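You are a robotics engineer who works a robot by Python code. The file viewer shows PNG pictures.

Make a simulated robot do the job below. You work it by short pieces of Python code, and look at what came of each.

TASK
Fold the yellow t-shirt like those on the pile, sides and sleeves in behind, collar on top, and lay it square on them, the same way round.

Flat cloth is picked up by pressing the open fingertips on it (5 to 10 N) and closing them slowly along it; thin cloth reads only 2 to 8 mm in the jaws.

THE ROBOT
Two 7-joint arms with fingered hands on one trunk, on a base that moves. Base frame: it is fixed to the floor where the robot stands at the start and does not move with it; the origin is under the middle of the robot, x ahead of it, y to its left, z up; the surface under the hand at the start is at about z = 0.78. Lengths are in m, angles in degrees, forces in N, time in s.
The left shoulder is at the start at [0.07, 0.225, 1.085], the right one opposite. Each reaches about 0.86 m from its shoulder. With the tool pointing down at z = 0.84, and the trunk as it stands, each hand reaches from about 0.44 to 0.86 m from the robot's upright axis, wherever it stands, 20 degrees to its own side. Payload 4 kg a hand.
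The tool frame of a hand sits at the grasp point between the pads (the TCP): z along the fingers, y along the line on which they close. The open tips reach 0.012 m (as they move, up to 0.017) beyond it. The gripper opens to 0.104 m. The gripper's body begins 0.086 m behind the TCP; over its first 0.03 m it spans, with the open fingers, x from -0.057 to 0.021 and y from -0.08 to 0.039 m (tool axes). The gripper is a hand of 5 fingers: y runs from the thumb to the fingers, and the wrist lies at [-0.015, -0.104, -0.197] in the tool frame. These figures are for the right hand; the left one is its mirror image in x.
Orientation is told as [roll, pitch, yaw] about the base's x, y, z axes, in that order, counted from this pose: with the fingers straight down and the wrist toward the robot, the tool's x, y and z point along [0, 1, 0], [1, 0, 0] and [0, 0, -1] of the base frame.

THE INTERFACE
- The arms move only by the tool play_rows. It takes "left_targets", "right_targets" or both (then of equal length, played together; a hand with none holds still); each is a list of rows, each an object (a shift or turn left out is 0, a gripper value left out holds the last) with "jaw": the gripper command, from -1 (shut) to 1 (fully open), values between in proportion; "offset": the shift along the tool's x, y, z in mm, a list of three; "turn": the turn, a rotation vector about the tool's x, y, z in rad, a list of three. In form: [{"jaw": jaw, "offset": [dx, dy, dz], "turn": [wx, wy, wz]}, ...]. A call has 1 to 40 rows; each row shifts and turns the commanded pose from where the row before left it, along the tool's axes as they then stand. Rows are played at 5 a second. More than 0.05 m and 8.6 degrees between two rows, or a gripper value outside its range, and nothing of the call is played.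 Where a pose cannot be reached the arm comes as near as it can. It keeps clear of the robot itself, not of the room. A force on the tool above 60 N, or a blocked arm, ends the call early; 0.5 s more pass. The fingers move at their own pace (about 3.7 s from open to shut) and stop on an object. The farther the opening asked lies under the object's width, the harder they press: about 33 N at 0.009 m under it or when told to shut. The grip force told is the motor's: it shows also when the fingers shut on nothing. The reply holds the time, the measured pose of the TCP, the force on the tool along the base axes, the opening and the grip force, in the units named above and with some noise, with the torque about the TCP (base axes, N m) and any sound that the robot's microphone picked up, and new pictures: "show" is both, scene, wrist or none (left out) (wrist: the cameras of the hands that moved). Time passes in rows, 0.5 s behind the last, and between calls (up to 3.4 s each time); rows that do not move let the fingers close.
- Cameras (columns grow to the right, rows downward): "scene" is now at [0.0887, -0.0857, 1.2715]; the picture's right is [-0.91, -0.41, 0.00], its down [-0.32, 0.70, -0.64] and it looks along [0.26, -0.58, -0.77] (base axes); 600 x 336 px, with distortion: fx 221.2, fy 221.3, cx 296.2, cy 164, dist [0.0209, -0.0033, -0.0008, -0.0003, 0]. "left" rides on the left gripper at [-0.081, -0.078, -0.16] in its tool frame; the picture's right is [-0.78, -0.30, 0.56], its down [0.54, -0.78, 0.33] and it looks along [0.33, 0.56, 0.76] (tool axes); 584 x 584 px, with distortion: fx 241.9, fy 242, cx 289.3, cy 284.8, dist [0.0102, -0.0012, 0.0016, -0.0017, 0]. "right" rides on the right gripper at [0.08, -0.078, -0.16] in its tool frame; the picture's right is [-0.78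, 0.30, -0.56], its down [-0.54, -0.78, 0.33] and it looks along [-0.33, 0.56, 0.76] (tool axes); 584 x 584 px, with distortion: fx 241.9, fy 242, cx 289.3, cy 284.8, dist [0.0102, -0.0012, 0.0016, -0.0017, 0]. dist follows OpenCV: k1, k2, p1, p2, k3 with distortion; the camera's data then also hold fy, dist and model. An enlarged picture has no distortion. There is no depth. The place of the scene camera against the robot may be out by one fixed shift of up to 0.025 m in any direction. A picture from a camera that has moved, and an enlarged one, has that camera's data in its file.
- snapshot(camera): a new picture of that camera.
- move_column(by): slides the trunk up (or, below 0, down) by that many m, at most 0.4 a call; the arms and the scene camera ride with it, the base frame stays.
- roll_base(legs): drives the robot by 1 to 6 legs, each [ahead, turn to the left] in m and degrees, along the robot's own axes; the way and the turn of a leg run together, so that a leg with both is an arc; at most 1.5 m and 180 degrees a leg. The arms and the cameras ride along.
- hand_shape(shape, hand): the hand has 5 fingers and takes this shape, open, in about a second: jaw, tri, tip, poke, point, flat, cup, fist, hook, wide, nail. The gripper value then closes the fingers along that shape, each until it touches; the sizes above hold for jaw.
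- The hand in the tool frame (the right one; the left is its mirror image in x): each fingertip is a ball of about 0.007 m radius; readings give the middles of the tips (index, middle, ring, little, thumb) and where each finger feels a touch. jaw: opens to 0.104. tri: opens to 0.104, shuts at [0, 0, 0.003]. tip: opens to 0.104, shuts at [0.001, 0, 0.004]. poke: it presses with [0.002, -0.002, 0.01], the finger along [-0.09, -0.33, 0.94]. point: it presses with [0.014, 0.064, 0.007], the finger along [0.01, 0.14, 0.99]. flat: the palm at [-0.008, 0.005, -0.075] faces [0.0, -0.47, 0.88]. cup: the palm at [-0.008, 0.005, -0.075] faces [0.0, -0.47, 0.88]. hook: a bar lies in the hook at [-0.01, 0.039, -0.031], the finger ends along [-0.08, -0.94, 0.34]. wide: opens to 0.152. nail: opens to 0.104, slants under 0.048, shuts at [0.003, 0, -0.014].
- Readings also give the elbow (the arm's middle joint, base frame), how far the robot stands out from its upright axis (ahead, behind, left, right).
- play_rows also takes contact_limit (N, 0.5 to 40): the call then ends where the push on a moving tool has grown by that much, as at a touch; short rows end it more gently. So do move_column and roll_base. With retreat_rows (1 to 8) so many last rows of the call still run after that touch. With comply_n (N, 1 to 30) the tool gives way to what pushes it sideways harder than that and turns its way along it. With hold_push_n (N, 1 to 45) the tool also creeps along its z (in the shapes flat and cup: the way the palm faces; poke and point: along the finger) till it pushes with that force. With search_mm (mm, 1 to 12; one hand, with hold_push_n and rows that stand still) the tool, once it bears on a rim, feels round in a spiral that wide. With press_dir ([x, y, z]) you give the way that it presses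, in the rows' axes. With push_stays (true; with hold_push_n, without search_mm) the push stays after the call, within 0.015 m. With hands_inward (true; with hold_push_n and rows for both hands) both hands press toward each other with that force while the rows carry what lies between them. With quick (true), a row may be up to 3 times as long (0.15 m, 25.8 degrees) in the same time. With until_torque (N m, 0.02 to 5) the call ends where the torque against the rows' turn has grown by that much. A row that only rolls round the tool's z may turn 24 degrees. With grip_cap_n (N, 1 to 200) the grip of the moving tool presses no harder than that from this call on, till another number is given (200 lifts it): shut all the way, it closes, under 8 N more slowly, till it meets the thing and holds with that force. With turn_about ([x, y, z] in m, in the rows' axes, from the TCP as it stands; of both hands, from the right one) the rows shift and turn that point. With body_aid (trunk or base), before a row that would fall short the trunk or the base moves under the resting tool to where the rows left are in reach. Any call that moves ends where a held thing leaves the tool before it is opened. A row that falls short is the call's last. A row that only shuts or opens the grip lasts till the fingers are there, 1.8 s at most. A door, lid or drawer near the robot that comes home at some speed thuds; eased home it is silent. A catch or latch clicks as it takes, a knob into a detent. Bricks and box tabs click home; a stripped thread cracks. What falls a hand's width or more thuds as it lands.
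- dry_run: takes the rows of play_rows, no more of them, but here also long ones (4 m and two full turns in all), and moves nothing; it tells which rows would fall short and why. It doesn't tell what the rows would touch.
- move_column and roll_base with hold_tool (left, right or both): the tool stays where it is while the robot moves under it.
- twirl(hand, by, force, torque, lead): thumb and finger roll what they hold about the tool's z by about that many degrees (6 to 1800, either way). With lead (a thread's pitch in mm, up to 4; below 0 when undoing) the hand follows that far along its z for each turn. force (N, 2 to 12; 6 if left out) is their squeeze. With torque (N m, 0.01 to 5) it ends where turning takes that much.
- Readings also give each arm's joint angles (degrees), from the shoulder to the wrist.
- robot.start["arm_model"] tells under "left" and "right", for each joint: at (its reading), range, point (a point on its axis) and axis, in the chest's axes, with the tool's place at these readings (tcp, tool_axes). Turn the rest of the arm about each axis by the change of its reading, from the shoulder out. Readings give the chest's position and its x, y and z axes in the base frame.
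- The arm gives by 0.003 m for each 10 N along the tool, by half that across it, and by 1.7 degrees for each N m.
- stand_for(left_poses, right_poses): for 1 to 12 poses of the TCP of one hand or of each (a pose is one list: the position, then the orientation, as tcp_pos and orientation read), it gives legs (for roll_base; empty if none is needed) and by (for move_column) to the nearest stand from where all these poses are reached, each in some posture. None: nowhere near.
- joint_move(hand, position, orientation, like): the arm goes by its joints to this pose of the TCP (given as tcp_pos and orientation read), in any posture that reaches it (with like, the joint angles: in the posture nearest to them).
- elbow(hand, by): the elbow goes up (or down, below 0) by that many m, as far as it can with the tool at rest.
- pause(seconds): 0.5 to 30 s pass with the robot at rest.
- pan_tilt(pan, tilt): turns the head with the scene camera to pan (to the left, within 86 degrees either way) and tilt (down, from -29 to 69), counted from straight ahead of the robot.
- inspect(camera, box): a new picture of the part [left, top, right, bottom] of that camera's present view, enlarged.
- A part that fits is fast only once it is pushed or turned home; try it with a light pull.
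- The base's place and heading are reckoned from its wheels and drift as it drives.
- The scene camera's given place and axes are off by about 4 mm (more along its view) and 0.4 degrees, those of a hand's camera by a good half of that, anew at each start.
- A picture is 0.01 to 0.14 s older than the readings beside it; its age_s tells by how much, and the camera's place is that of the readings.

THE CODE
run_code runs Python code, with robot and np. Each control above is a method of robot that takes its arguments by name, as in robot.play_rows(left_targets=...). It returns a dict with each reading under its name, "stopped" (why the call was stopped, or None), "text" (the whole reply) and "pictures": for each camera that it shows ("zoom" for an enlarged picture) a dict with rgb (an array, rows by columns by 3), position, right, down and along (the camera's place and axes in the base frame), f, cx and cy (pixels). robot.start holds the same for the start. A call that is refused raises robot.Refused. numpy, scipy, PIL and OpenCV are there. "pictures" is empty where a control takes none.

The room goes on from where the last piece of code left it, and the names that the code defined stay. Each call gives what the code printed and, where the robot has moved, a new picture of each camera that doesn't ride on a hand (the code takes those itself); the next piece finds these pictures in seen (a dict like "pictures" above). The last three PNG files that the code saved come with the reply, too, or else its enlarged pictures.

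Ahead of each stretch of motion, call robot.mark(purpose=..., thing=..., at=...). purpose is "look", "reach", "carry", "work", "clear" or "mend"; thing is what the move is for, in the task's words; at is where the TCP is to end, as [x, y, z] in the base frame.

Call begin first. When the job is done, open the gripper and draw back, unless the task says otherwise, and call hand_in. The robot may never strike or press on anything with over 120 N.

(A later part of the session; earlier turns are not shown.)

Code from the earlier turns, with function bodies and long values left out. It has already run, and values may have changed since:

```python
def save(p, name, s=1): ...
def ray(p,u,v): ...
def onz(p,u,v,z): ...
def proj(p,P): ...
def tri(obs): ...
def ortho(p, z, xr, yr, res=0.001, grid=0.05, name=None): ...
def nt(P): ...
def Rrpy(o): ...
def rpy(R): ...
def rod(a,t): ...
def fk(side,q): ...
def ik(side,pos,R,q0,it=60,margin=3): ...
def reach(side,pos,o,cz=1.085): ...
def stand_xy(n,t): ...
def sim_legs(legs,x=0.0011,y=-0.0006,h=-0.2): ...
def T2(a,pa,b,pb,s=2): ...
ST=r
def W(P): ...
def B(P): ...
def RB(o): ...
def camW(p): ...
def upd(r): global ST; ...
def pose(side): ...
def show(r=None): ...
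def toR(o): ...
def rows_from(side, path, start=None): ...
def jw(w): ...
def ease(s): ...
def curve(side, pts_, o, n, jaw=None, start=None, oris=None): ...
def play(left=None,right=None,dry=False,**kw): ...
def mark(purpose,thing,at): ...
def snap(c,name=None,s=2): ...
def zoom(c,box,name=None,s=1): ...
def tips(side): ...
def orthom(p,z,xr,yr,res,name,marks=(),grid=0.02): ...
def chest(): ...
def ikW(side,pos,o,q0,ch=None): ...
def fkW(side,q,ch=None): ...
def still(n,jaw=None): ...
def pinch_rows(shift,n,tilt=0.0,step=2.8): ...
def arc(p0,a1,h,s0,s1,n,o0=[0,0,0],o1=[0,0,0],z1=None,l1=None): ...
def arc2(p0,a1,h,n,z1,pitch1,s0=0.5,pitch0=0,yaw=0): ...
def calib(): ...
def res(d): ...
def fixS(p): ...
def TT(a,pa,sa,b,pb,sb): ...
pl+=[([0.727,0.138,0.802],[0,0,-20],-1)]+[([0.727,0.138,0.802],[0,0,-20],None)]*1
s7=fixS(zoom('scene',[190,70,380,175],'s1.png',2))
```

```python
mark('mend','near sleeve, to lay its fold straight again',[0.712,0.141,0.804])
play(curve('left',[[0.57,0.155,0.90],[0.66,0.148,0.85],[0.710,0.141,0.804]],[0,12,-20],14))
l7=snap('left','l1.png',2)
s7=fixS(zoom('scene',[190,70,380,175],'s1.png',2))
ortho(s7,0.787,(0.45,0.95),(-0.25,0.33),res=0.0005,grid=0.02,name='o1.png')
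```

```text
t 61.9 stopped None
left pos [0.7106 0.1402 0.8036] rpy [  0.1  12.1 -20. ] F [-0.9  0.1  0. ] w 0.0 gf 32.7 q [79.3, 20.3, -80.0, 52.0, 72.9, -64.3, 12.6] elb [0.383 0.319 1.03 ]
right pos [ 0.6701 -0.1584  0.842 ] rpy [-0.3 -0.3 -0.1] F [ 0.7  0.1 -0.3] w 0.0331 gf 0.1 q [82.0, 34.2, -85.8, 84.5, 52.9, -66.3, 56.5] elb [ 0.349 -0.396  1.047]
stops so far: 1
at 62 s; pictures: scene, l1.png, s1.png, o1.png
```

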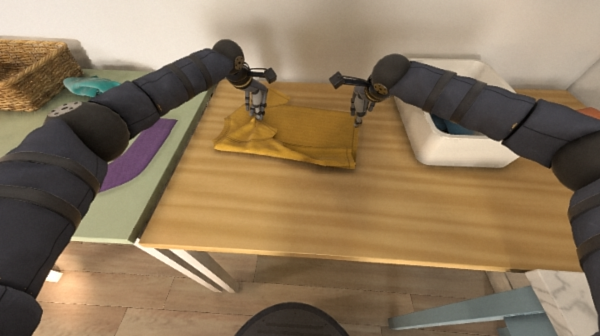

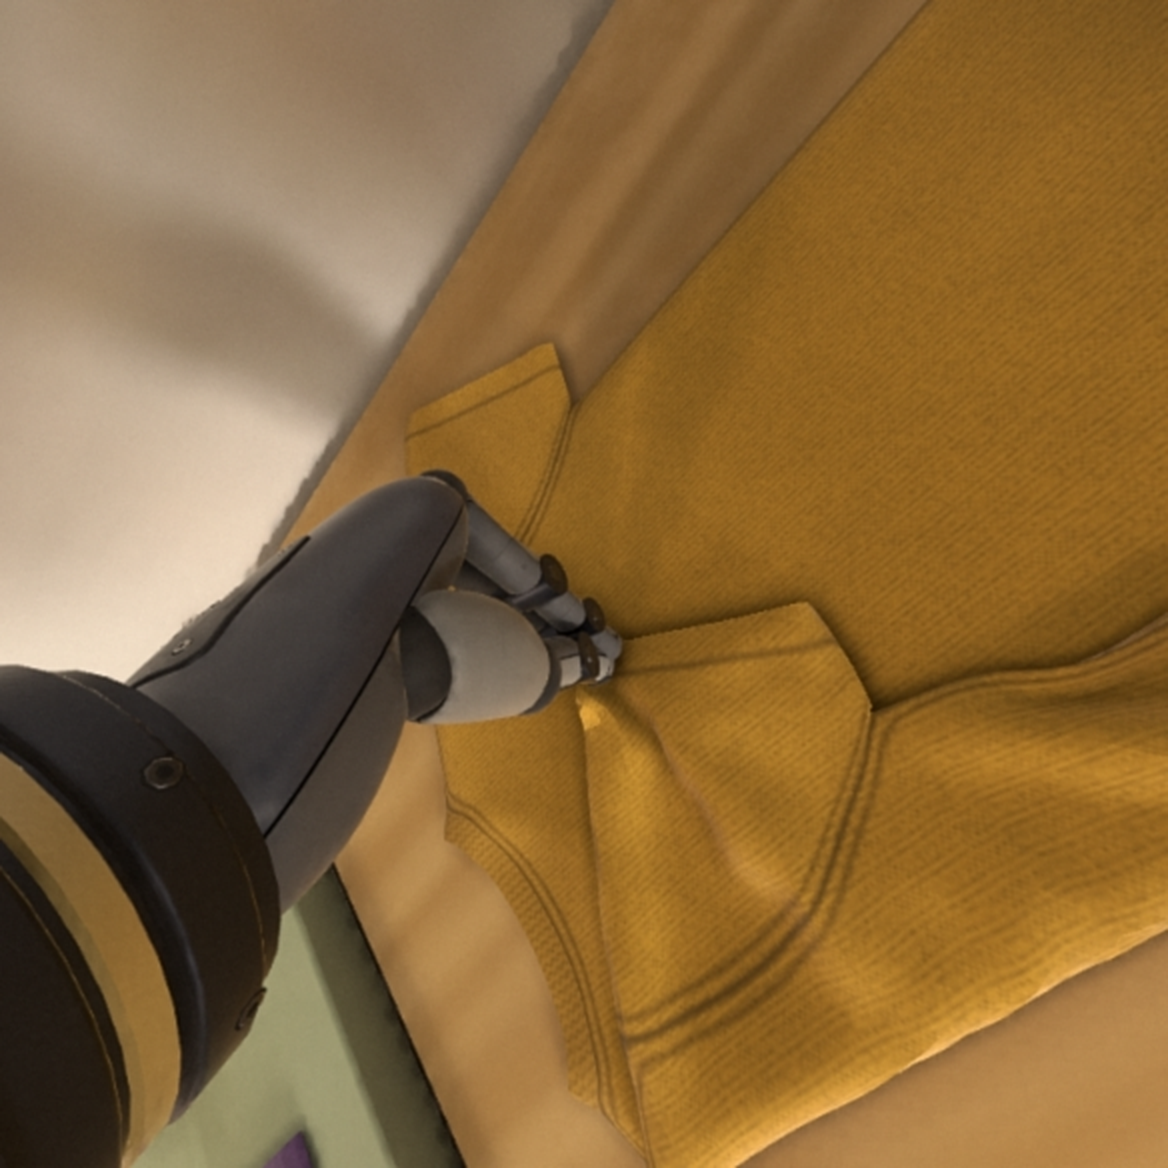

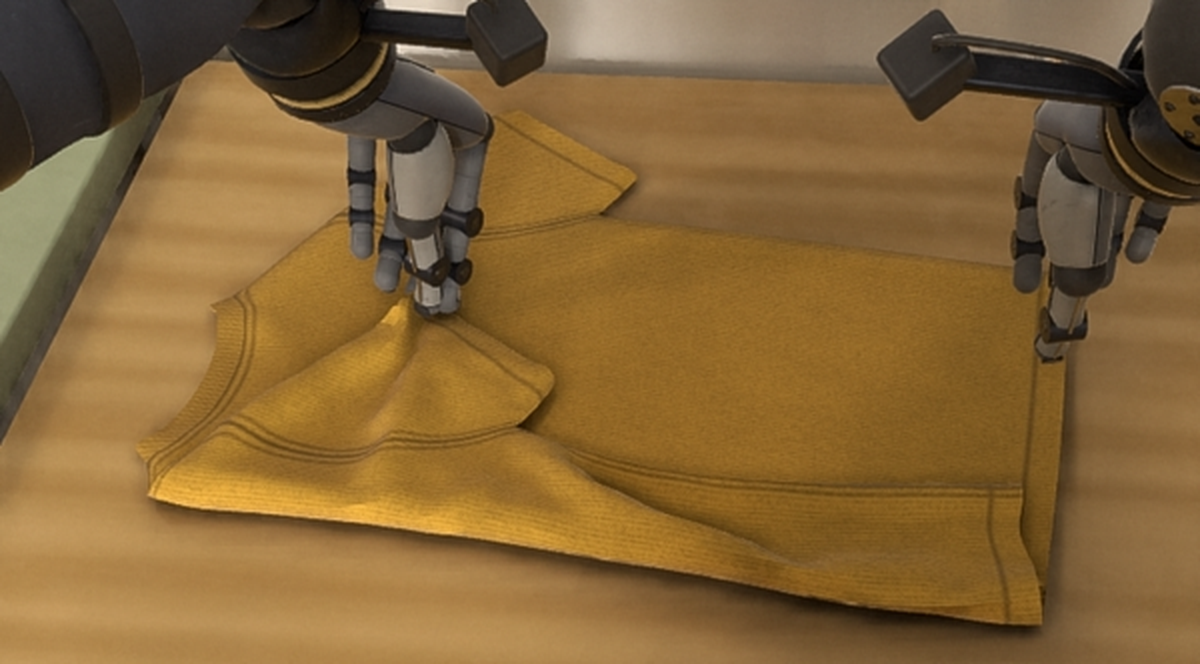

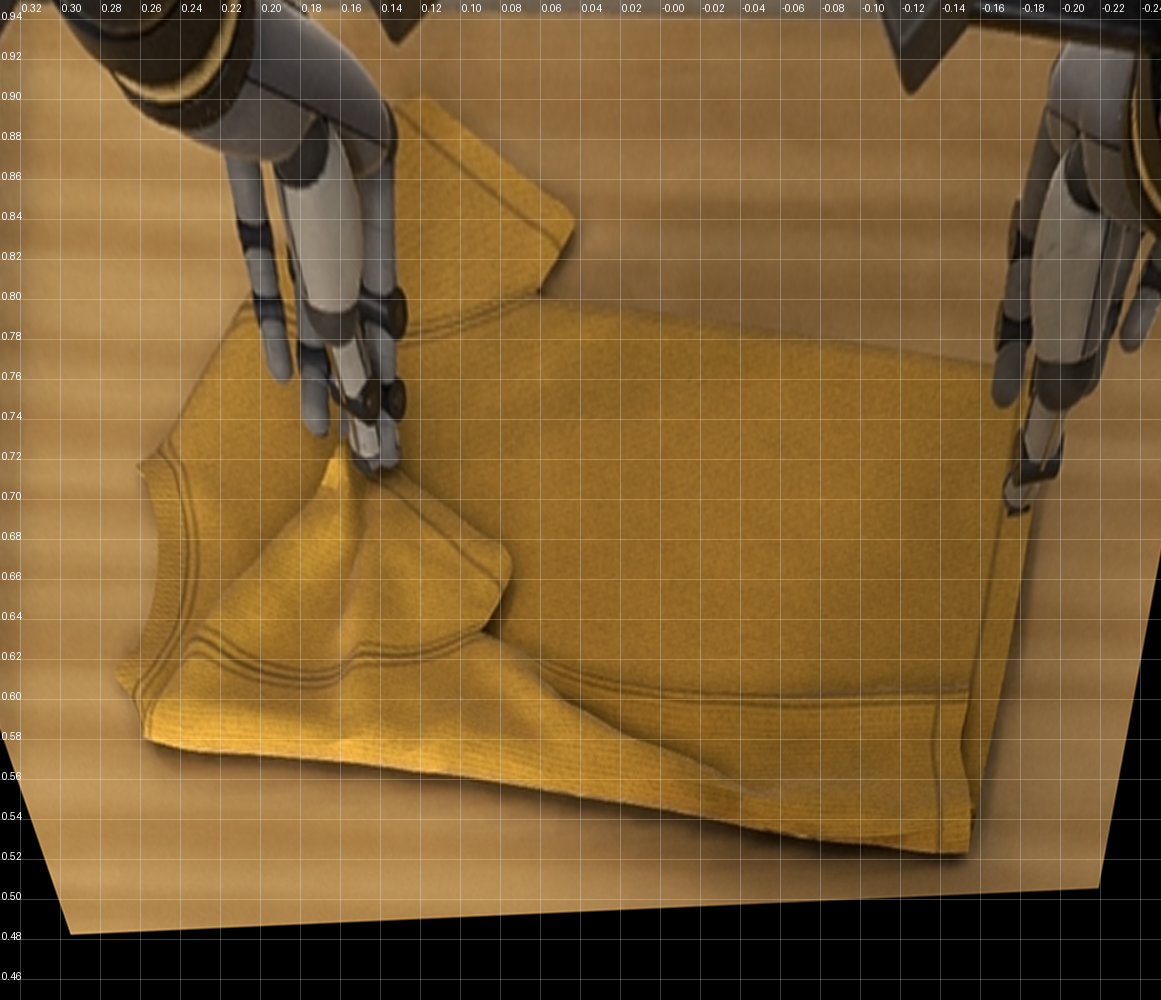

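```python
mark('clear','near sleeve',[0.76,0.112,0.85])
p0,R0_=pose('left')
pl=[(p0,R0_,jw(0.026)),(p0+[0.002,-0.001,0.001],R0_,None),(p0+[0.005,-0.002,0.003],R0_,None)]
pl+=curve('left',[[0.722,0.136,0.84],[0.76,0.112,0.85]],[0,0,-39],7,start=(pl[-1][0],R0_))
pr=curve('right',[[0.642,-0.16,0.845]],[0,0,-8.5],10,jw(0.03))
play(pl,pr)
mark('reach','far side of the yellow t-shirt',[0.86,0.112,0.85])
r=upd(robot.roll_base(legs=[[0.10,0]])); show(); print(W(np.r_[r['robot x, y, heading'][:2],0]),r['robot x, y, heading'],r['stands out'])
l8=snap('left','l1.png'); r8=snap('right','r1.png')
```

```text
t 64.5 stopped None
left pos [0.76   0.1121 0.8496] rpy [  0.   -0.1 -39.1] F [-0.6 -0.4  0.2] w 0.0258 gf 0.1 q [80.5, 14.2, -70.3, 37.5, 83.1, -57.8, -20.9] elb [0.392 0.286 1.037]
right pos [ 0.6424 -0.1602  0.8459] rpy [ 0.1 -0.1 -8.3] F [-0.  -0.4 -1.7] w 0.0304 gf 0.1 q [82.8, 36.0, -86.9, 91.9, 49.9, -73.7, 69.1] elb [ 0.344 -0.404  1.05 ]
stops so far: 1
t 66.0 stopped None
left pos [0.8642 0.1135 0.8481] rpy [ -0.1   0.  -38.9] F [0.8 0.1 0.5] w 0.0258 gf 0.1 q [80.5, 14.2, -70.4, 37.5, 83.1, -57.8, -20.8] elb [0.495 0.286 1.037]
right pos [ 0.7475 -0.1593  0.8442] rpy [ 0.1  0.  -8.1] F [0.3 0.  0.4] w 0.0304 gf 0.0 q [82.8, 36.0, -87.0, 91.9, 49.9, -73.6, 69.2] elb [ 0.448 -0.404  1.05 ]
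stops so far: 1
[ 0.1033 -0.001   0.    ] [-0.0388, -0.3753, -24.0] [0.83, 0.27, 0.36, 0.47]
at 66 s; pictures: scene, l1.png, r1.png
```

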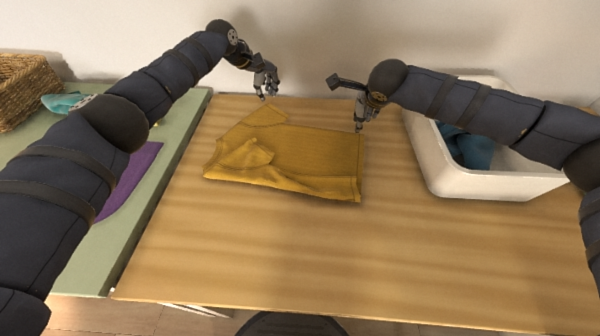

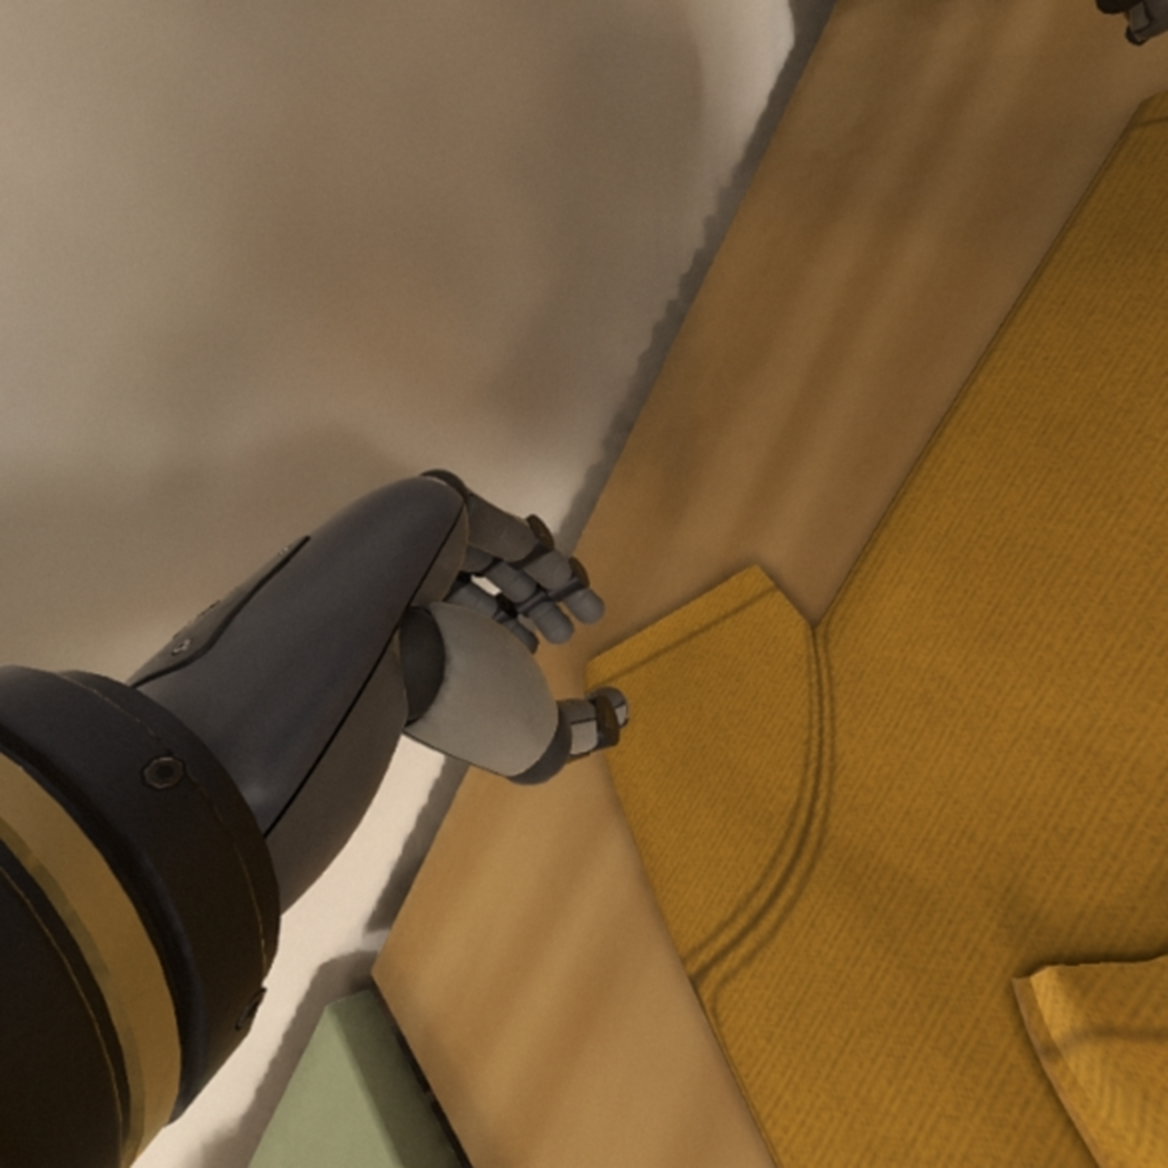

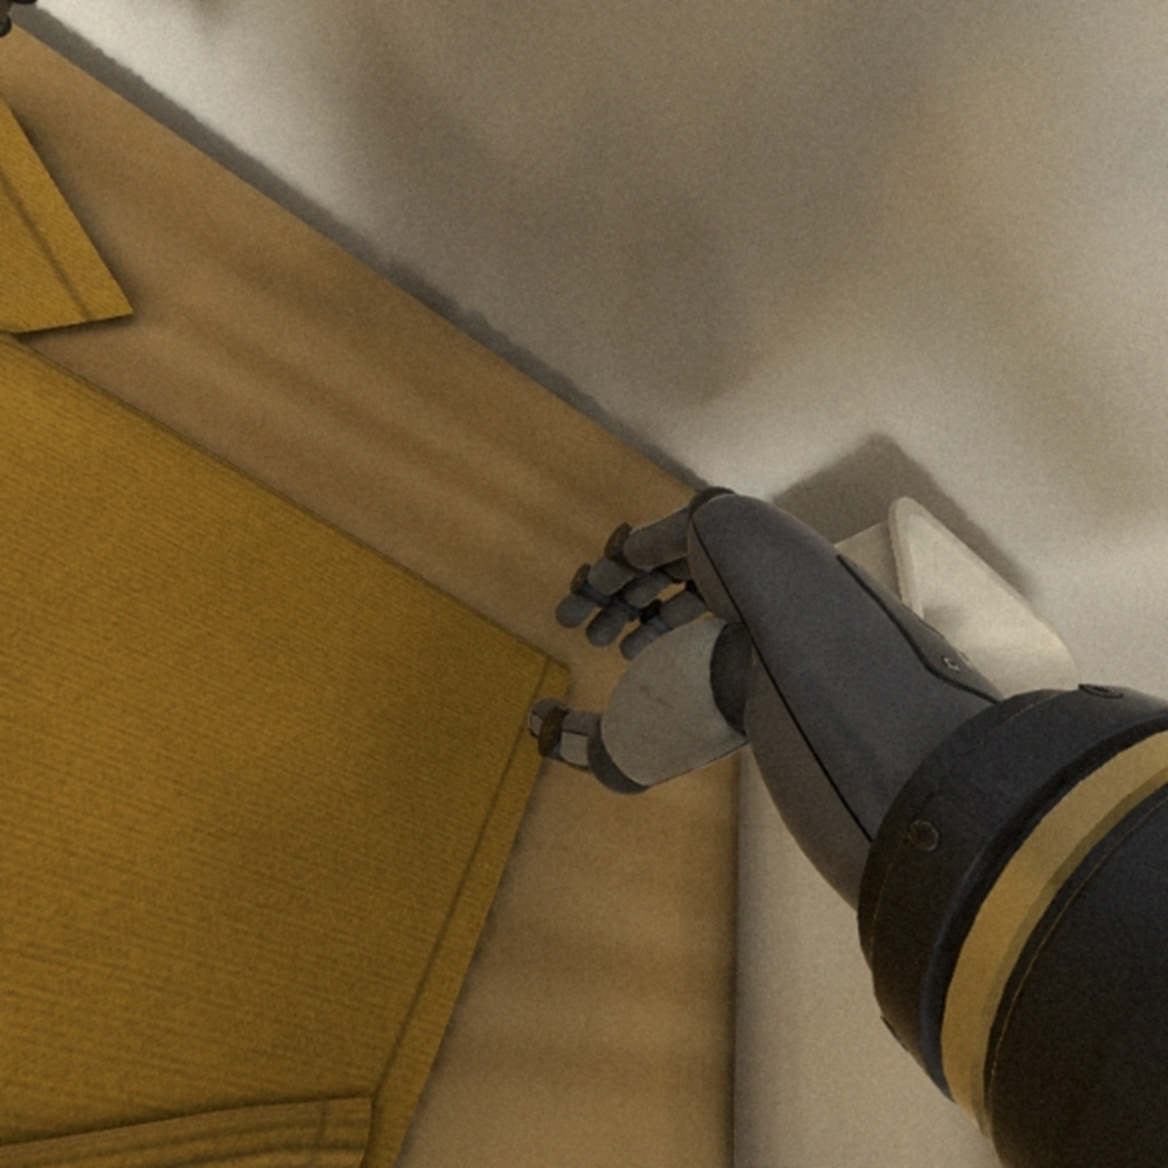

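```python
show()
l8=snap('left'); r8=snap('right')
orthom(l8,0.784,(0.70,0.95),(0.0,0.26),0.0004,'o1.png',tips('left'))
orthom(r8,0.784,(0.58,0.84),(-0.24,0.02),0.0004,'o2.png',tips('right'))
for k,a in {'tip':(586,664),'inner':(757,564),'pit':(815,627),'seam':(692,982),'near sleeve tip':(1013,980)}.items(): print(k,onz(l8,a[0]/2-.25,a[1]/2-.25,0.784))
for k,a in {'hem far':(570,668),'inner':(133,315),'pit':(17,334),'flap corner':(371,1098)}.items(): print(k,onz(r8,a[0]/2-.25,a[1]/2-.25,0.784))
s8=fixS(zoom('scene',[185,90,385,210],'s1.png',2))
ortho(s8,0.787,(0.45,0.95),(-0.25,0.33),res=0.0005,grid=0.02,name='o3.png')
```

```text
t 66.0 stopped None
left pos [0.8642 0.1135 0.8481] rpy [ -0.1   0.  -38.9] F [0.8 0.1 0.5] w 0.0258 gf 0.1 q [80.5, 14.2, -70.4, 37.5, 83.1, -57.8, -20.8] elb [0.495 0.286 1.037]
right pos [ 0.7475 -0.1593  0.8442] rpy [ 0.1  0.  -8.1] F [0.3 0.  0.4] w 0.0304 gf 0.0 q [82.8, 36.0, -87.0, 91.9, 49.9, -73.6, 69.2] elb [ 0.448 -0.404  1.05 ]
stops so far: 1
tip [0.9086 0.1216 0.784 ]
inner [0.8417 0.0409 0.784 ]
pit [0.8074 0.061  0.784 ]
seam [0.8004 0.2101 0.784 ]
near sleeve tip [0.7207 0.143  0.784 ]
hem far [ 0.7673 -0.194   0.784 ]
inner [0.8375 0.0411 0.784 ]
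pit [0.8059 0.0588 0.784 ]
flap corner [ 0.6036 -0.1528  0.784 ]
at 66 s; pictures: o2.png, s1.png, o3.png
```

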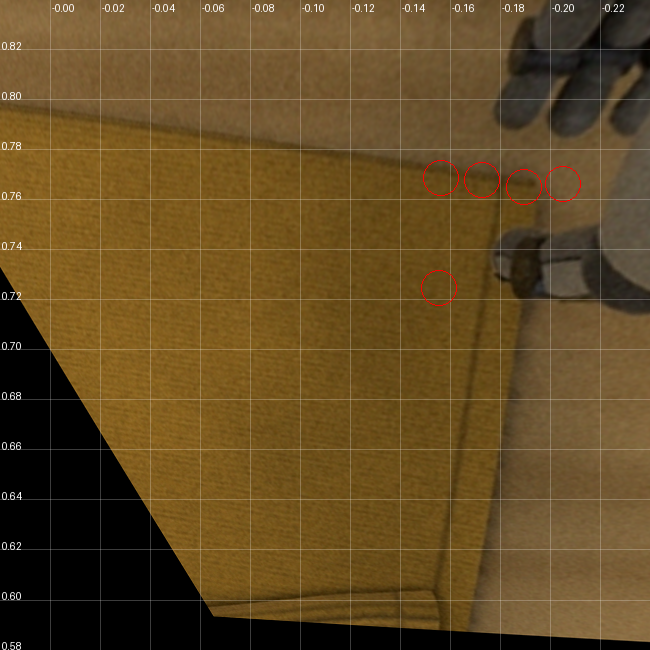

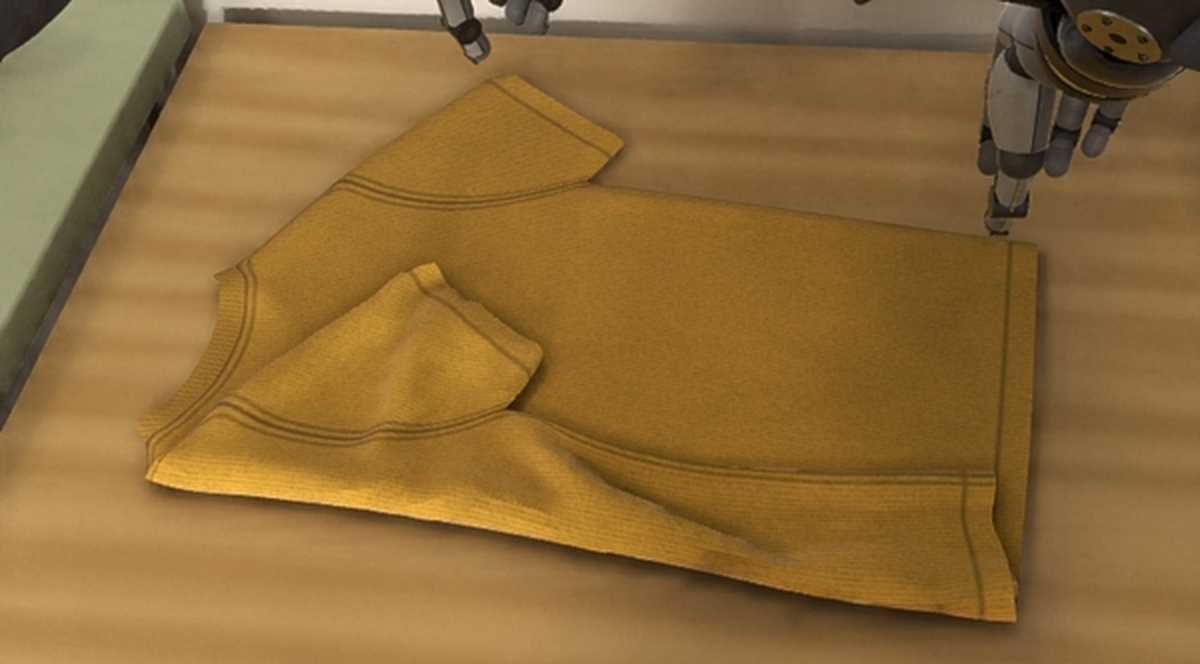

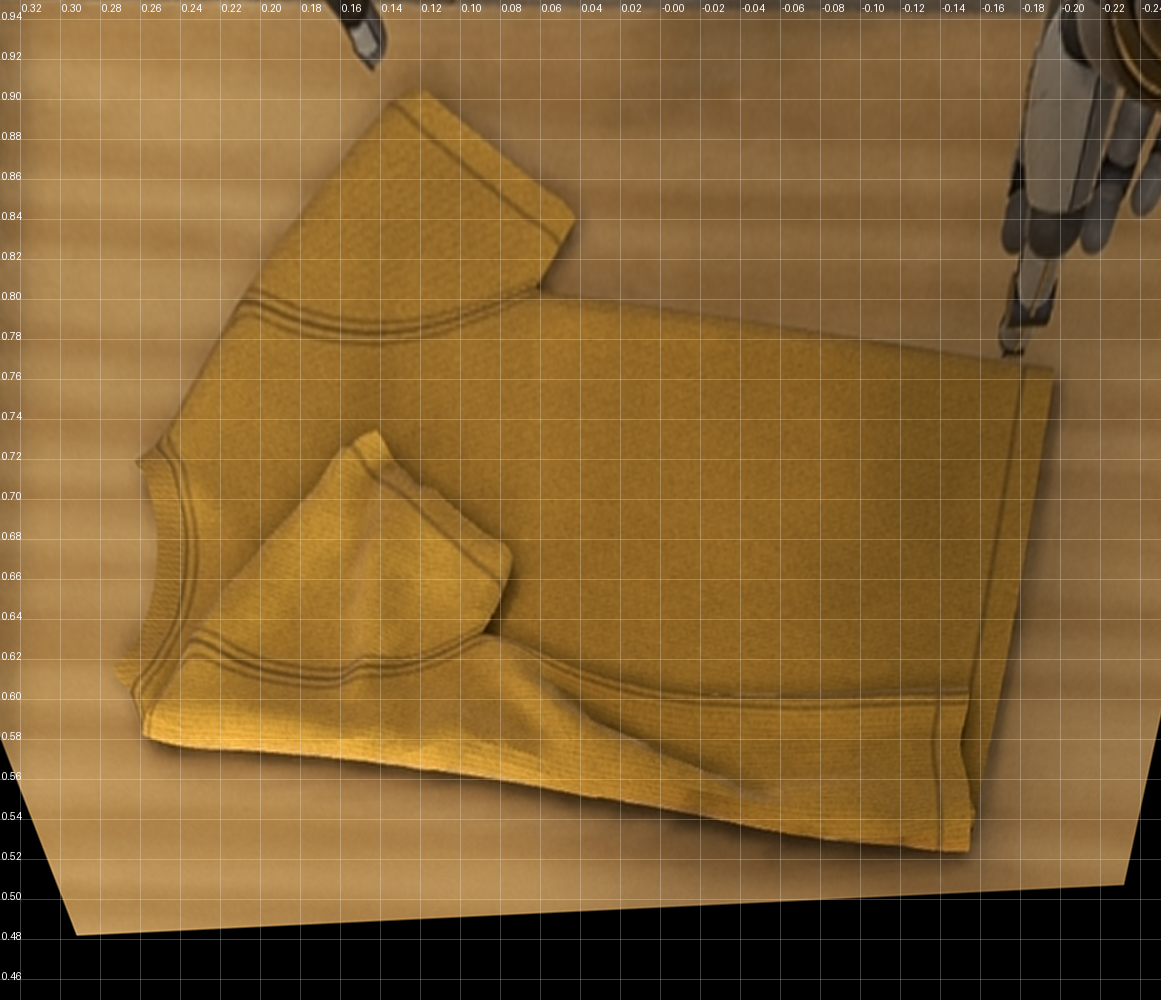

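```python
mark('reach','far side of the yellow t-shirt',[0.867,0.113,0.794])
play(curve('left',[[0.867,0.113,0.798]],[0,0,-39],5),curve('right',[[0.744,-0.163,0.82],[0.744,-0.163,0.798]],[0,0,-8.5],5))
r=upd(robot.play_rows(left_targets=still(5),right_targets=still(5),hold_push_n=6)); show()
mark('work','pinch the far side of the yellow t-shirt',[0.859,0.12,0.794])
r=upd(robot.play_rows(left_targets=pinch_rows(-11,8,-0.9),right_targets=pinch_rows(-13,8,-0.9),hold_push_n=6)); show()
print(ST['left_fingertips'],ST['right_fingertips'])
l5=zoom('left',[200,230,440,470],'l1.png'); r5=zoom('right',[160,230,400,470],'r1.png')
```

```text
t 67.4 stopped None
left pos [0.8653 0.1128 0.7992] rpy [  0.   -0.1 -38.9] F [-0.6 -0.7 -0.6] w 0.0258 gf 0.1 q [76.5, 11.6, -69.0, 32.0, 82.9, -53.7, -25.6] elb [0.494 0.271 1.015]
right pos [ 0.7427 -0.1631  0.7993] rpy [ 0.1  0.  -8.6] F [0.5 0.6 0.4] w 0.0304 gf 0.0 q [78.0, 36.1, -88.1, 91.2, 45.2, -70.4, 71.6] elb [ 0.444 -0.405  1.027]
stops so far: 1
t 68.9 stopped None
left pos [0.8659 0.1125 0.7933] rpy [  0.   -0.6 -38.8] F [-0.1  0.4  6.2] w 0.0267 gf 0.0 q [75.8, 11.1, -68.6, 30.9, 82.9, -52.8, -26.6] elb [0.493 0.268 1.011]
right pos [ 0.7422 -0.163   0.7937] rpy [ 0.2 -0.2 -8.6] F [1.7 0.2 4.3] w 0.0301 gf 0.1 q [77.3, 35.9, -88.3, 90.8, 44.5, -69.8, 71.8] elb [ 0.444 -0.404  1.024]
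stops so far: 1
t 71.4 stopped None
left pos [0.8573 0.1189 0.7928] rpy [  0.1  -1.6 -38.9] F [-0.2 -0.6  6.9] w 0.0062 gf 33.4 q [74.2, 15.5, -68.9, 38.9, 81.6, -51.9, -22.9] elb [0.486 0.293 1.003]
right pos [ 0.7294 -0.1606  0.7935] rpy [-0.  -1.3 -8.5] F [ 1.  -1.8  5.3] w 0.0 gf 32.8 q [76.7, 37.1, -88.4, 94.7, 42.1, -71.2, 74.4] elb [ 0.44  -0.41   1.021]
stops so far: 1
[[-0.0043, 0.0129, 0.0039], [0.0114, 0.0059, 0.0023], [0.0273, 0.0051, -0.0003], [0.0419, 0.0074, -0.012], [-0.0021, 0.0037, -0.0038]] [[0.0059, -0.0022, 0.0038], [-0.0102, 0.002, 0.0039], [-0.0284, -0.0003, 0.0004], [-0.0427, 0.0025, -0.0126], [-0.0008, 0.0017, 0.0013]]
at 72 s; pictures: scene, l1.png, r1.png
```

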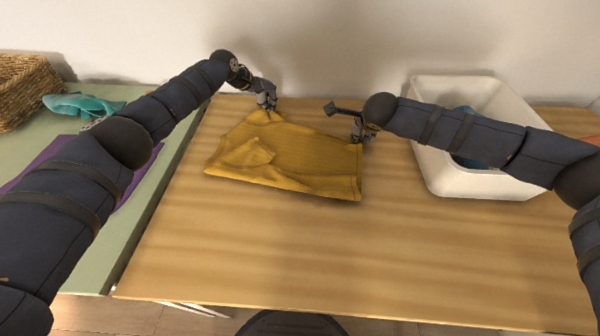

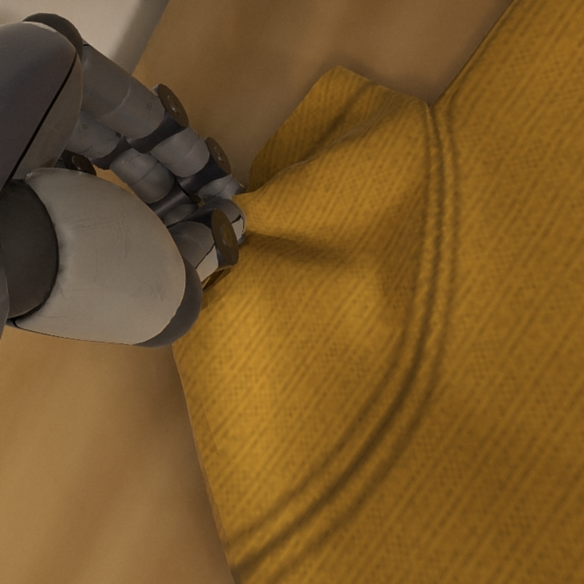

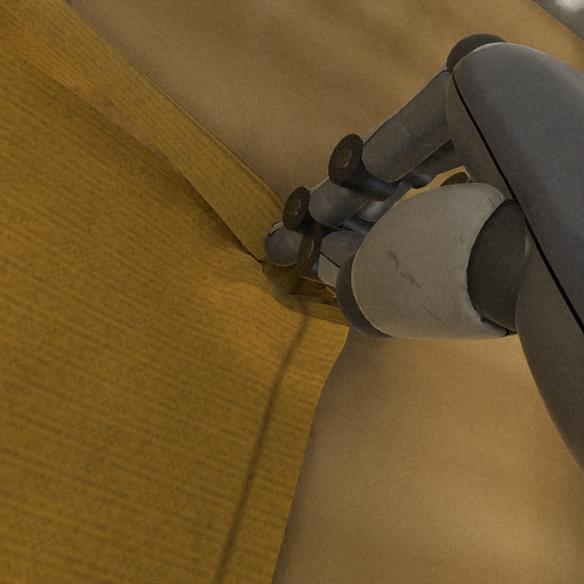

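```python
PL0=pose('left')[0]; PR0=pose('right')[0]
AL=arc(PL0,0.636,0.075,0,1,16,o0=[0,0,-39],o1=[0,-15,20],z1=0.814,l1=0.152)
AR=arc(PR0,0.6635,0.022,0,1,16,o0=[0,0,-8.5],o1=[0,-25,-8.5],z1=0.804,l1=-0.151)
play(AL,AR,dry=True)
mark('work','fold the far side of the yellow t-shirt in',[0.636,0.152,0.814])
play(AL[:7],AR[:7])
print(ST['left_fingertips'],ST['right_fingertips'])
l5=snap('left','l1.png'); r5=snap('right','r1.png'); s8=fixS(zoom('scene',[185,70,385,210],'s1.png',2))
```

```text
every row is in reach
left fingertips at the last pose, as now bent (base frame): [[0.524, -0.452, 0.81], [0.518, -0.437, 0.81], [0.517, -0.421, 0.812], [0.517, -0.406, 0.825], [0.515, -0.45, 0.815]]
right fingertips at the last pose, as now bent (base frame): [[0.418, -0.731, 0.798], [0.413, -0.747, 0.799], [0.4, -0.761, 0.802], [0.389, -0.772, 0.814], [0.416, -0.739, 0.802]]
t 73.6 stopped None
left pos [0.7683 0.1328 0.8708] rpy [  2.   -5.9 -13.4] F [ 0.2 -1.4 -0.5] w 0.0 gf 32.9 q [76.6, 36.1, -75.6, 90.5, 49.3, -64.8, 43.7] elb [0.446 0.402 1.026]
right pos [ 0.7034 -0.1569  0.8169] rpy [  0.2 -10.7  -8.6] F [-0.2  0.7 -1. ] w 0.0 gf 6.5 q [75.7, 41.1, -88.9, 108.1, 29.6, -76.3, 83.9] elb [ 0.425 -0.429  1.02 ]
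stops so far: 1
[[-0.0071, 0.015, 0.0038], [0.0104, -0.0044, -0.0011], [0.0269, 0.0028, 0.0], [0.0429, 0.0044, -0.0118], [-0.0024, 0.0068, -0.0031]] [[0.0076, 0.0014, 0.0031], [-0.0122, 0.0028, 0.0047], [-0.0278, 0.0032, 0.0004], [-0.042, 0.0053, -0.0122], [-0.0025, 0.0021, 0.0]]
at 75 s; pictures: scene, l1.png, r1.png, s1.png
```

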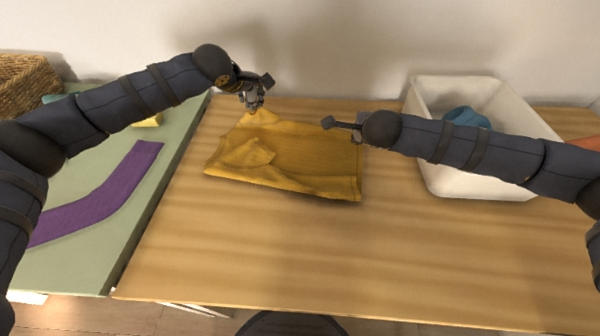

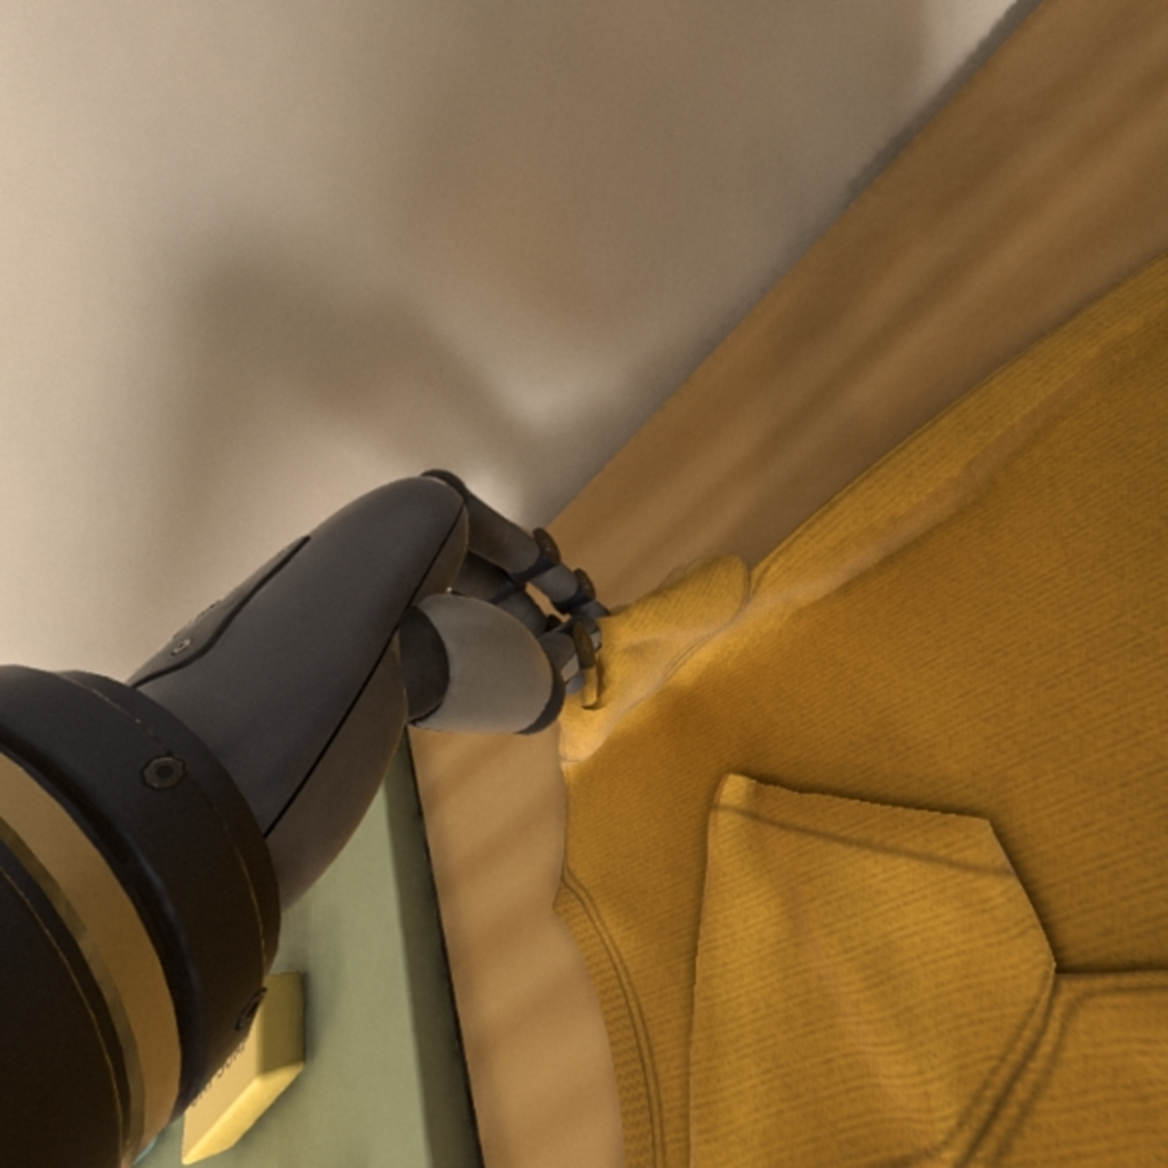

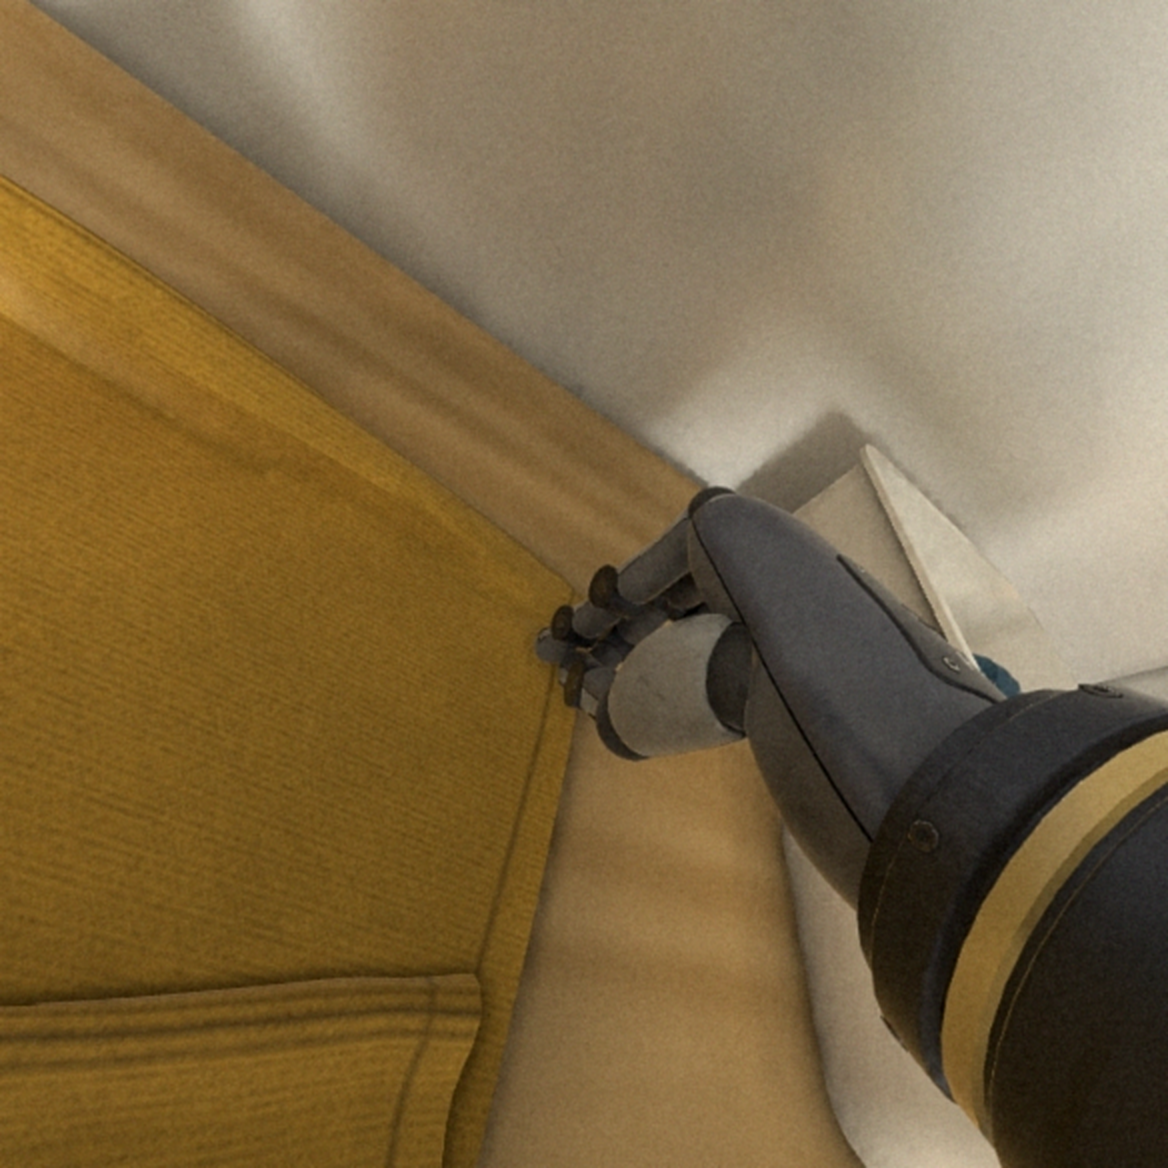

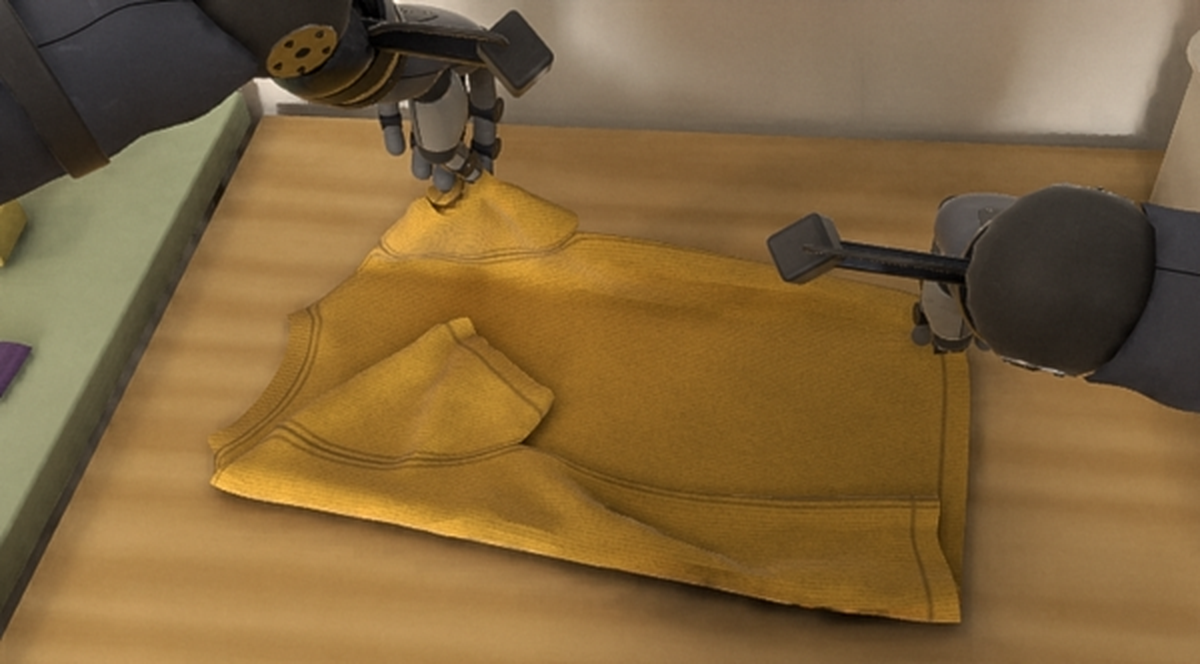

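```python
orthom(r5,0.784,(0.58,0.84),(-0.24,0.02),0.0004,'o2.png',tips('right'))
for a in [(300,388),(450,497),(570,583),(573,720),(520,990)]: print(onz(r5,a[0]/2,a[1]/2,0.784))
r9=zoom('right',[200,240,340,380],'r1.png')
```

```text
[ 0.7998 -0.0226  0.784 ]
[ 0.7836 -0.0993  0.784 ]
[ 0.7688 -0.174   0.784 ]
[ 0.6954 -0.1831  0.784 ]
[ 0.6035 -0.171   0.784 ]
at 75 s; pictures: o2.png, r1.png
```

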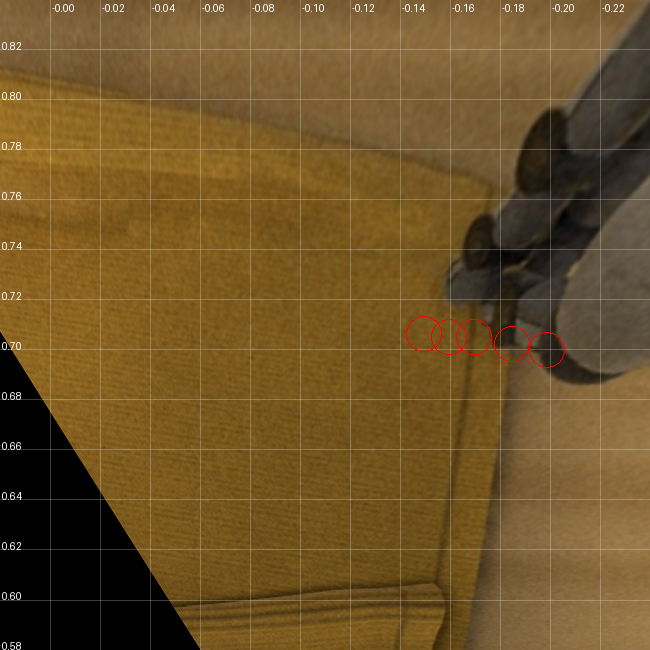

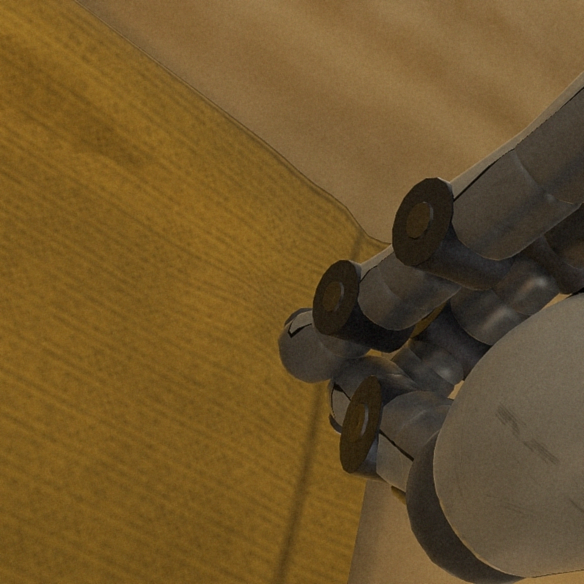

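```python
mark('mend','far hem corner of the yellow t-shirt',[0.738,-0.16,0.794])
play(None,curve('right',[[0.72,-0.159,0.825],[0.738,-0.16,0.82],[0.738,-0.16,0.798]],[0,0,-8.5],8,jw(0.035)))
r=upd(robot.play_rows(right_targets=still(5),hold_push_n=7)); show(); print(ST['right_fingertips'])
r=upd(robot.play_rows(right_targets=pinch_rows(-7,10,-0.5,step=1.2),hold_push_n=7,grip_cap_n=12)); show()
print(ST['right_fingertips'])
r5=zoom('right',[160,230,400,470],'r1.png')
```

```text
t 76.8 stopped None
left pos [0.7687 0.1324 0.8705] rpy [  2.   -5.8 -13.6] F [ 0.1 -1.5 -0.6] w 0.0 gf 33.0 q [76.8, 36.0, -75.5, 90.3, 49.6, -64.9, 43.4] elb [0.446 0.402 1.025]
right pos [ 0.7383 -0.1602  0.7976] rpy [-0.2 -0.2 -8.5] F [ 0.5 -0.9 -1.1] w 0.0359 gf 0.0 q [77.7, 36.0, -88.1, 92.2, 44.4, -71.2, 72.3] elb [ 0.444 -0.405  1.025]
stops so far: 1
t 78.5 stopped None
left pos [0.768  0.1325 0.8707] rpy [  2.   -5.8 -13.6] F [ 0.2 -1.3 -1. ] w 0.0 gf 32.3 q [76.7, 36.0, -75.5, 90.3, 49.6, -64.8, 43.4] elb [0.446 0.402 1.025]
right pos [ 0.7382 -0.16    0.7934] rpy [-0.2  0.1 -8.5] F [ 0.4 -1.9  8.5] w 0.035 gf 0.1 q [77.1, 35.8, -88.0, 91.5, 44.3, -70.8, 72.0] elb [ 0.445 -0.404  1.022]
stops so far: 1
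[[0.0065, 0.0239, 0.003], [-0.0099, 0.0247, 0.0045], [-0.028, 0.0254, 0.0005], [-0.0436, 0.0267, -0.0121], [-0.0014, -0.0253, 0.0032]]
t 80.8 stopped None
left pos [0.7676 0.1328 0.8713] rpy [  2.   -5.9 -13.6] F [ 0.1 -0.9 -0.3] w 0.0 gf 33.5 q [76.8, 36.0, -75.5, 90.3, 49.6, -64.9, 43.4] elb [0.446 0.402 1.025]
right pos [ 0.7314 -0.1584  0.7941] rpy [-0.  -0.6 -8.4] F [-1.5 -1.6  7.8] w 0.0 gf 12.0 q [76.8, 36.5, -88.0, 93.7, 43.1, -71.4, 73.4] elb [ 0.442 -0.407  1.021]
stops so far: 1
[[0.0063, 0.0043, 0.0045], [-0.0111, 0.0062, 0.0043], [-0.0278, -0.0005, 0.0007], [-0.043, 0.0024, -0.0115], [-0.0001, -0.0113, 0.004]]
at 81 s; pictures: scene, r1.png
```

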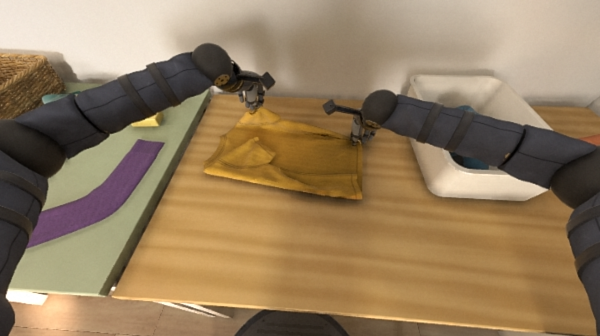

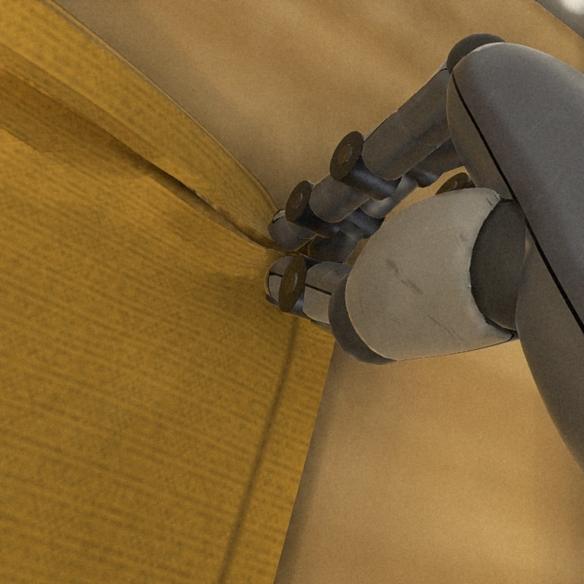

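```python
PR0=pose('right')[0]
AR=arc(PR0,0.668,0.022,0,1,13,o0=[0,0,-8.5],o1=[0,-20,-8.5],z1=0.804,l1=-0.150)
AL=arc(PL0,0.638,0.075,7/16,7/16+0.001,3,o0=[0,0,-39],o1=[0,-15,20],z1=0.816,l1=0.152)+arc(PL0,0.638,0.075,7/16,1,10,o0=[0,0,-39],o1=[0,-15,20],z1=0.816,l1=0.152)
mark('work','fold the far side of the yellow t-shirt in',[0.638,0.152,0.816])
play(AL,AR)
print(ST['left_fingertips'],ST['right_fingertips'])
l5=snap('left','l1.png'); r5=snap('right','r1.png'); s8=fixS(zoom('scene',[185,90,385,210],'s1.png',2))
```

```text
t 84.1 stopped None
left pos [0.638  0.1512 0.8152] rpy [  0.1 -15.   20.2] F [ 0.5 -0.9 -0.8] w 0.0 gf 33.4 q [64.6, 38.8, -82.1, 120.7, 17.0, -99.9, 94.1] elb [0.419 0.414 0.971]
right pos [ 0.6678 -0.1504  0.7994] rpy [ -0.  -19.9  -8.5] F [-0.5  0.7  2.6] w 0.0 gf 12.4 q [70.7, 42.5, -93.4, 117.6, 12.2, -81.9, 93.9] elb [ 0.414 -0.435  0.998]
stops so far: 1
[[-0.0059, 0.0143, 0.0068], [0.0104, -0.0044, -0.0011], [0.0269, 0.0012, 0.0003], [0.0429, 0.0044, -0.0118], [-0.0018, 0.0087, -0.0032]] [[0.0072, 0.0037, 0.0048], [-0.0111, 0.0062, 0.0043], [-0.0278, -0.0005, 0.0007], [-0.043, 0.0024, -0.0115], [-0.0001, -0.0113, 0.004]]
at 84 s; pictures: scene, l1.png, r1.png, s1.png
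```

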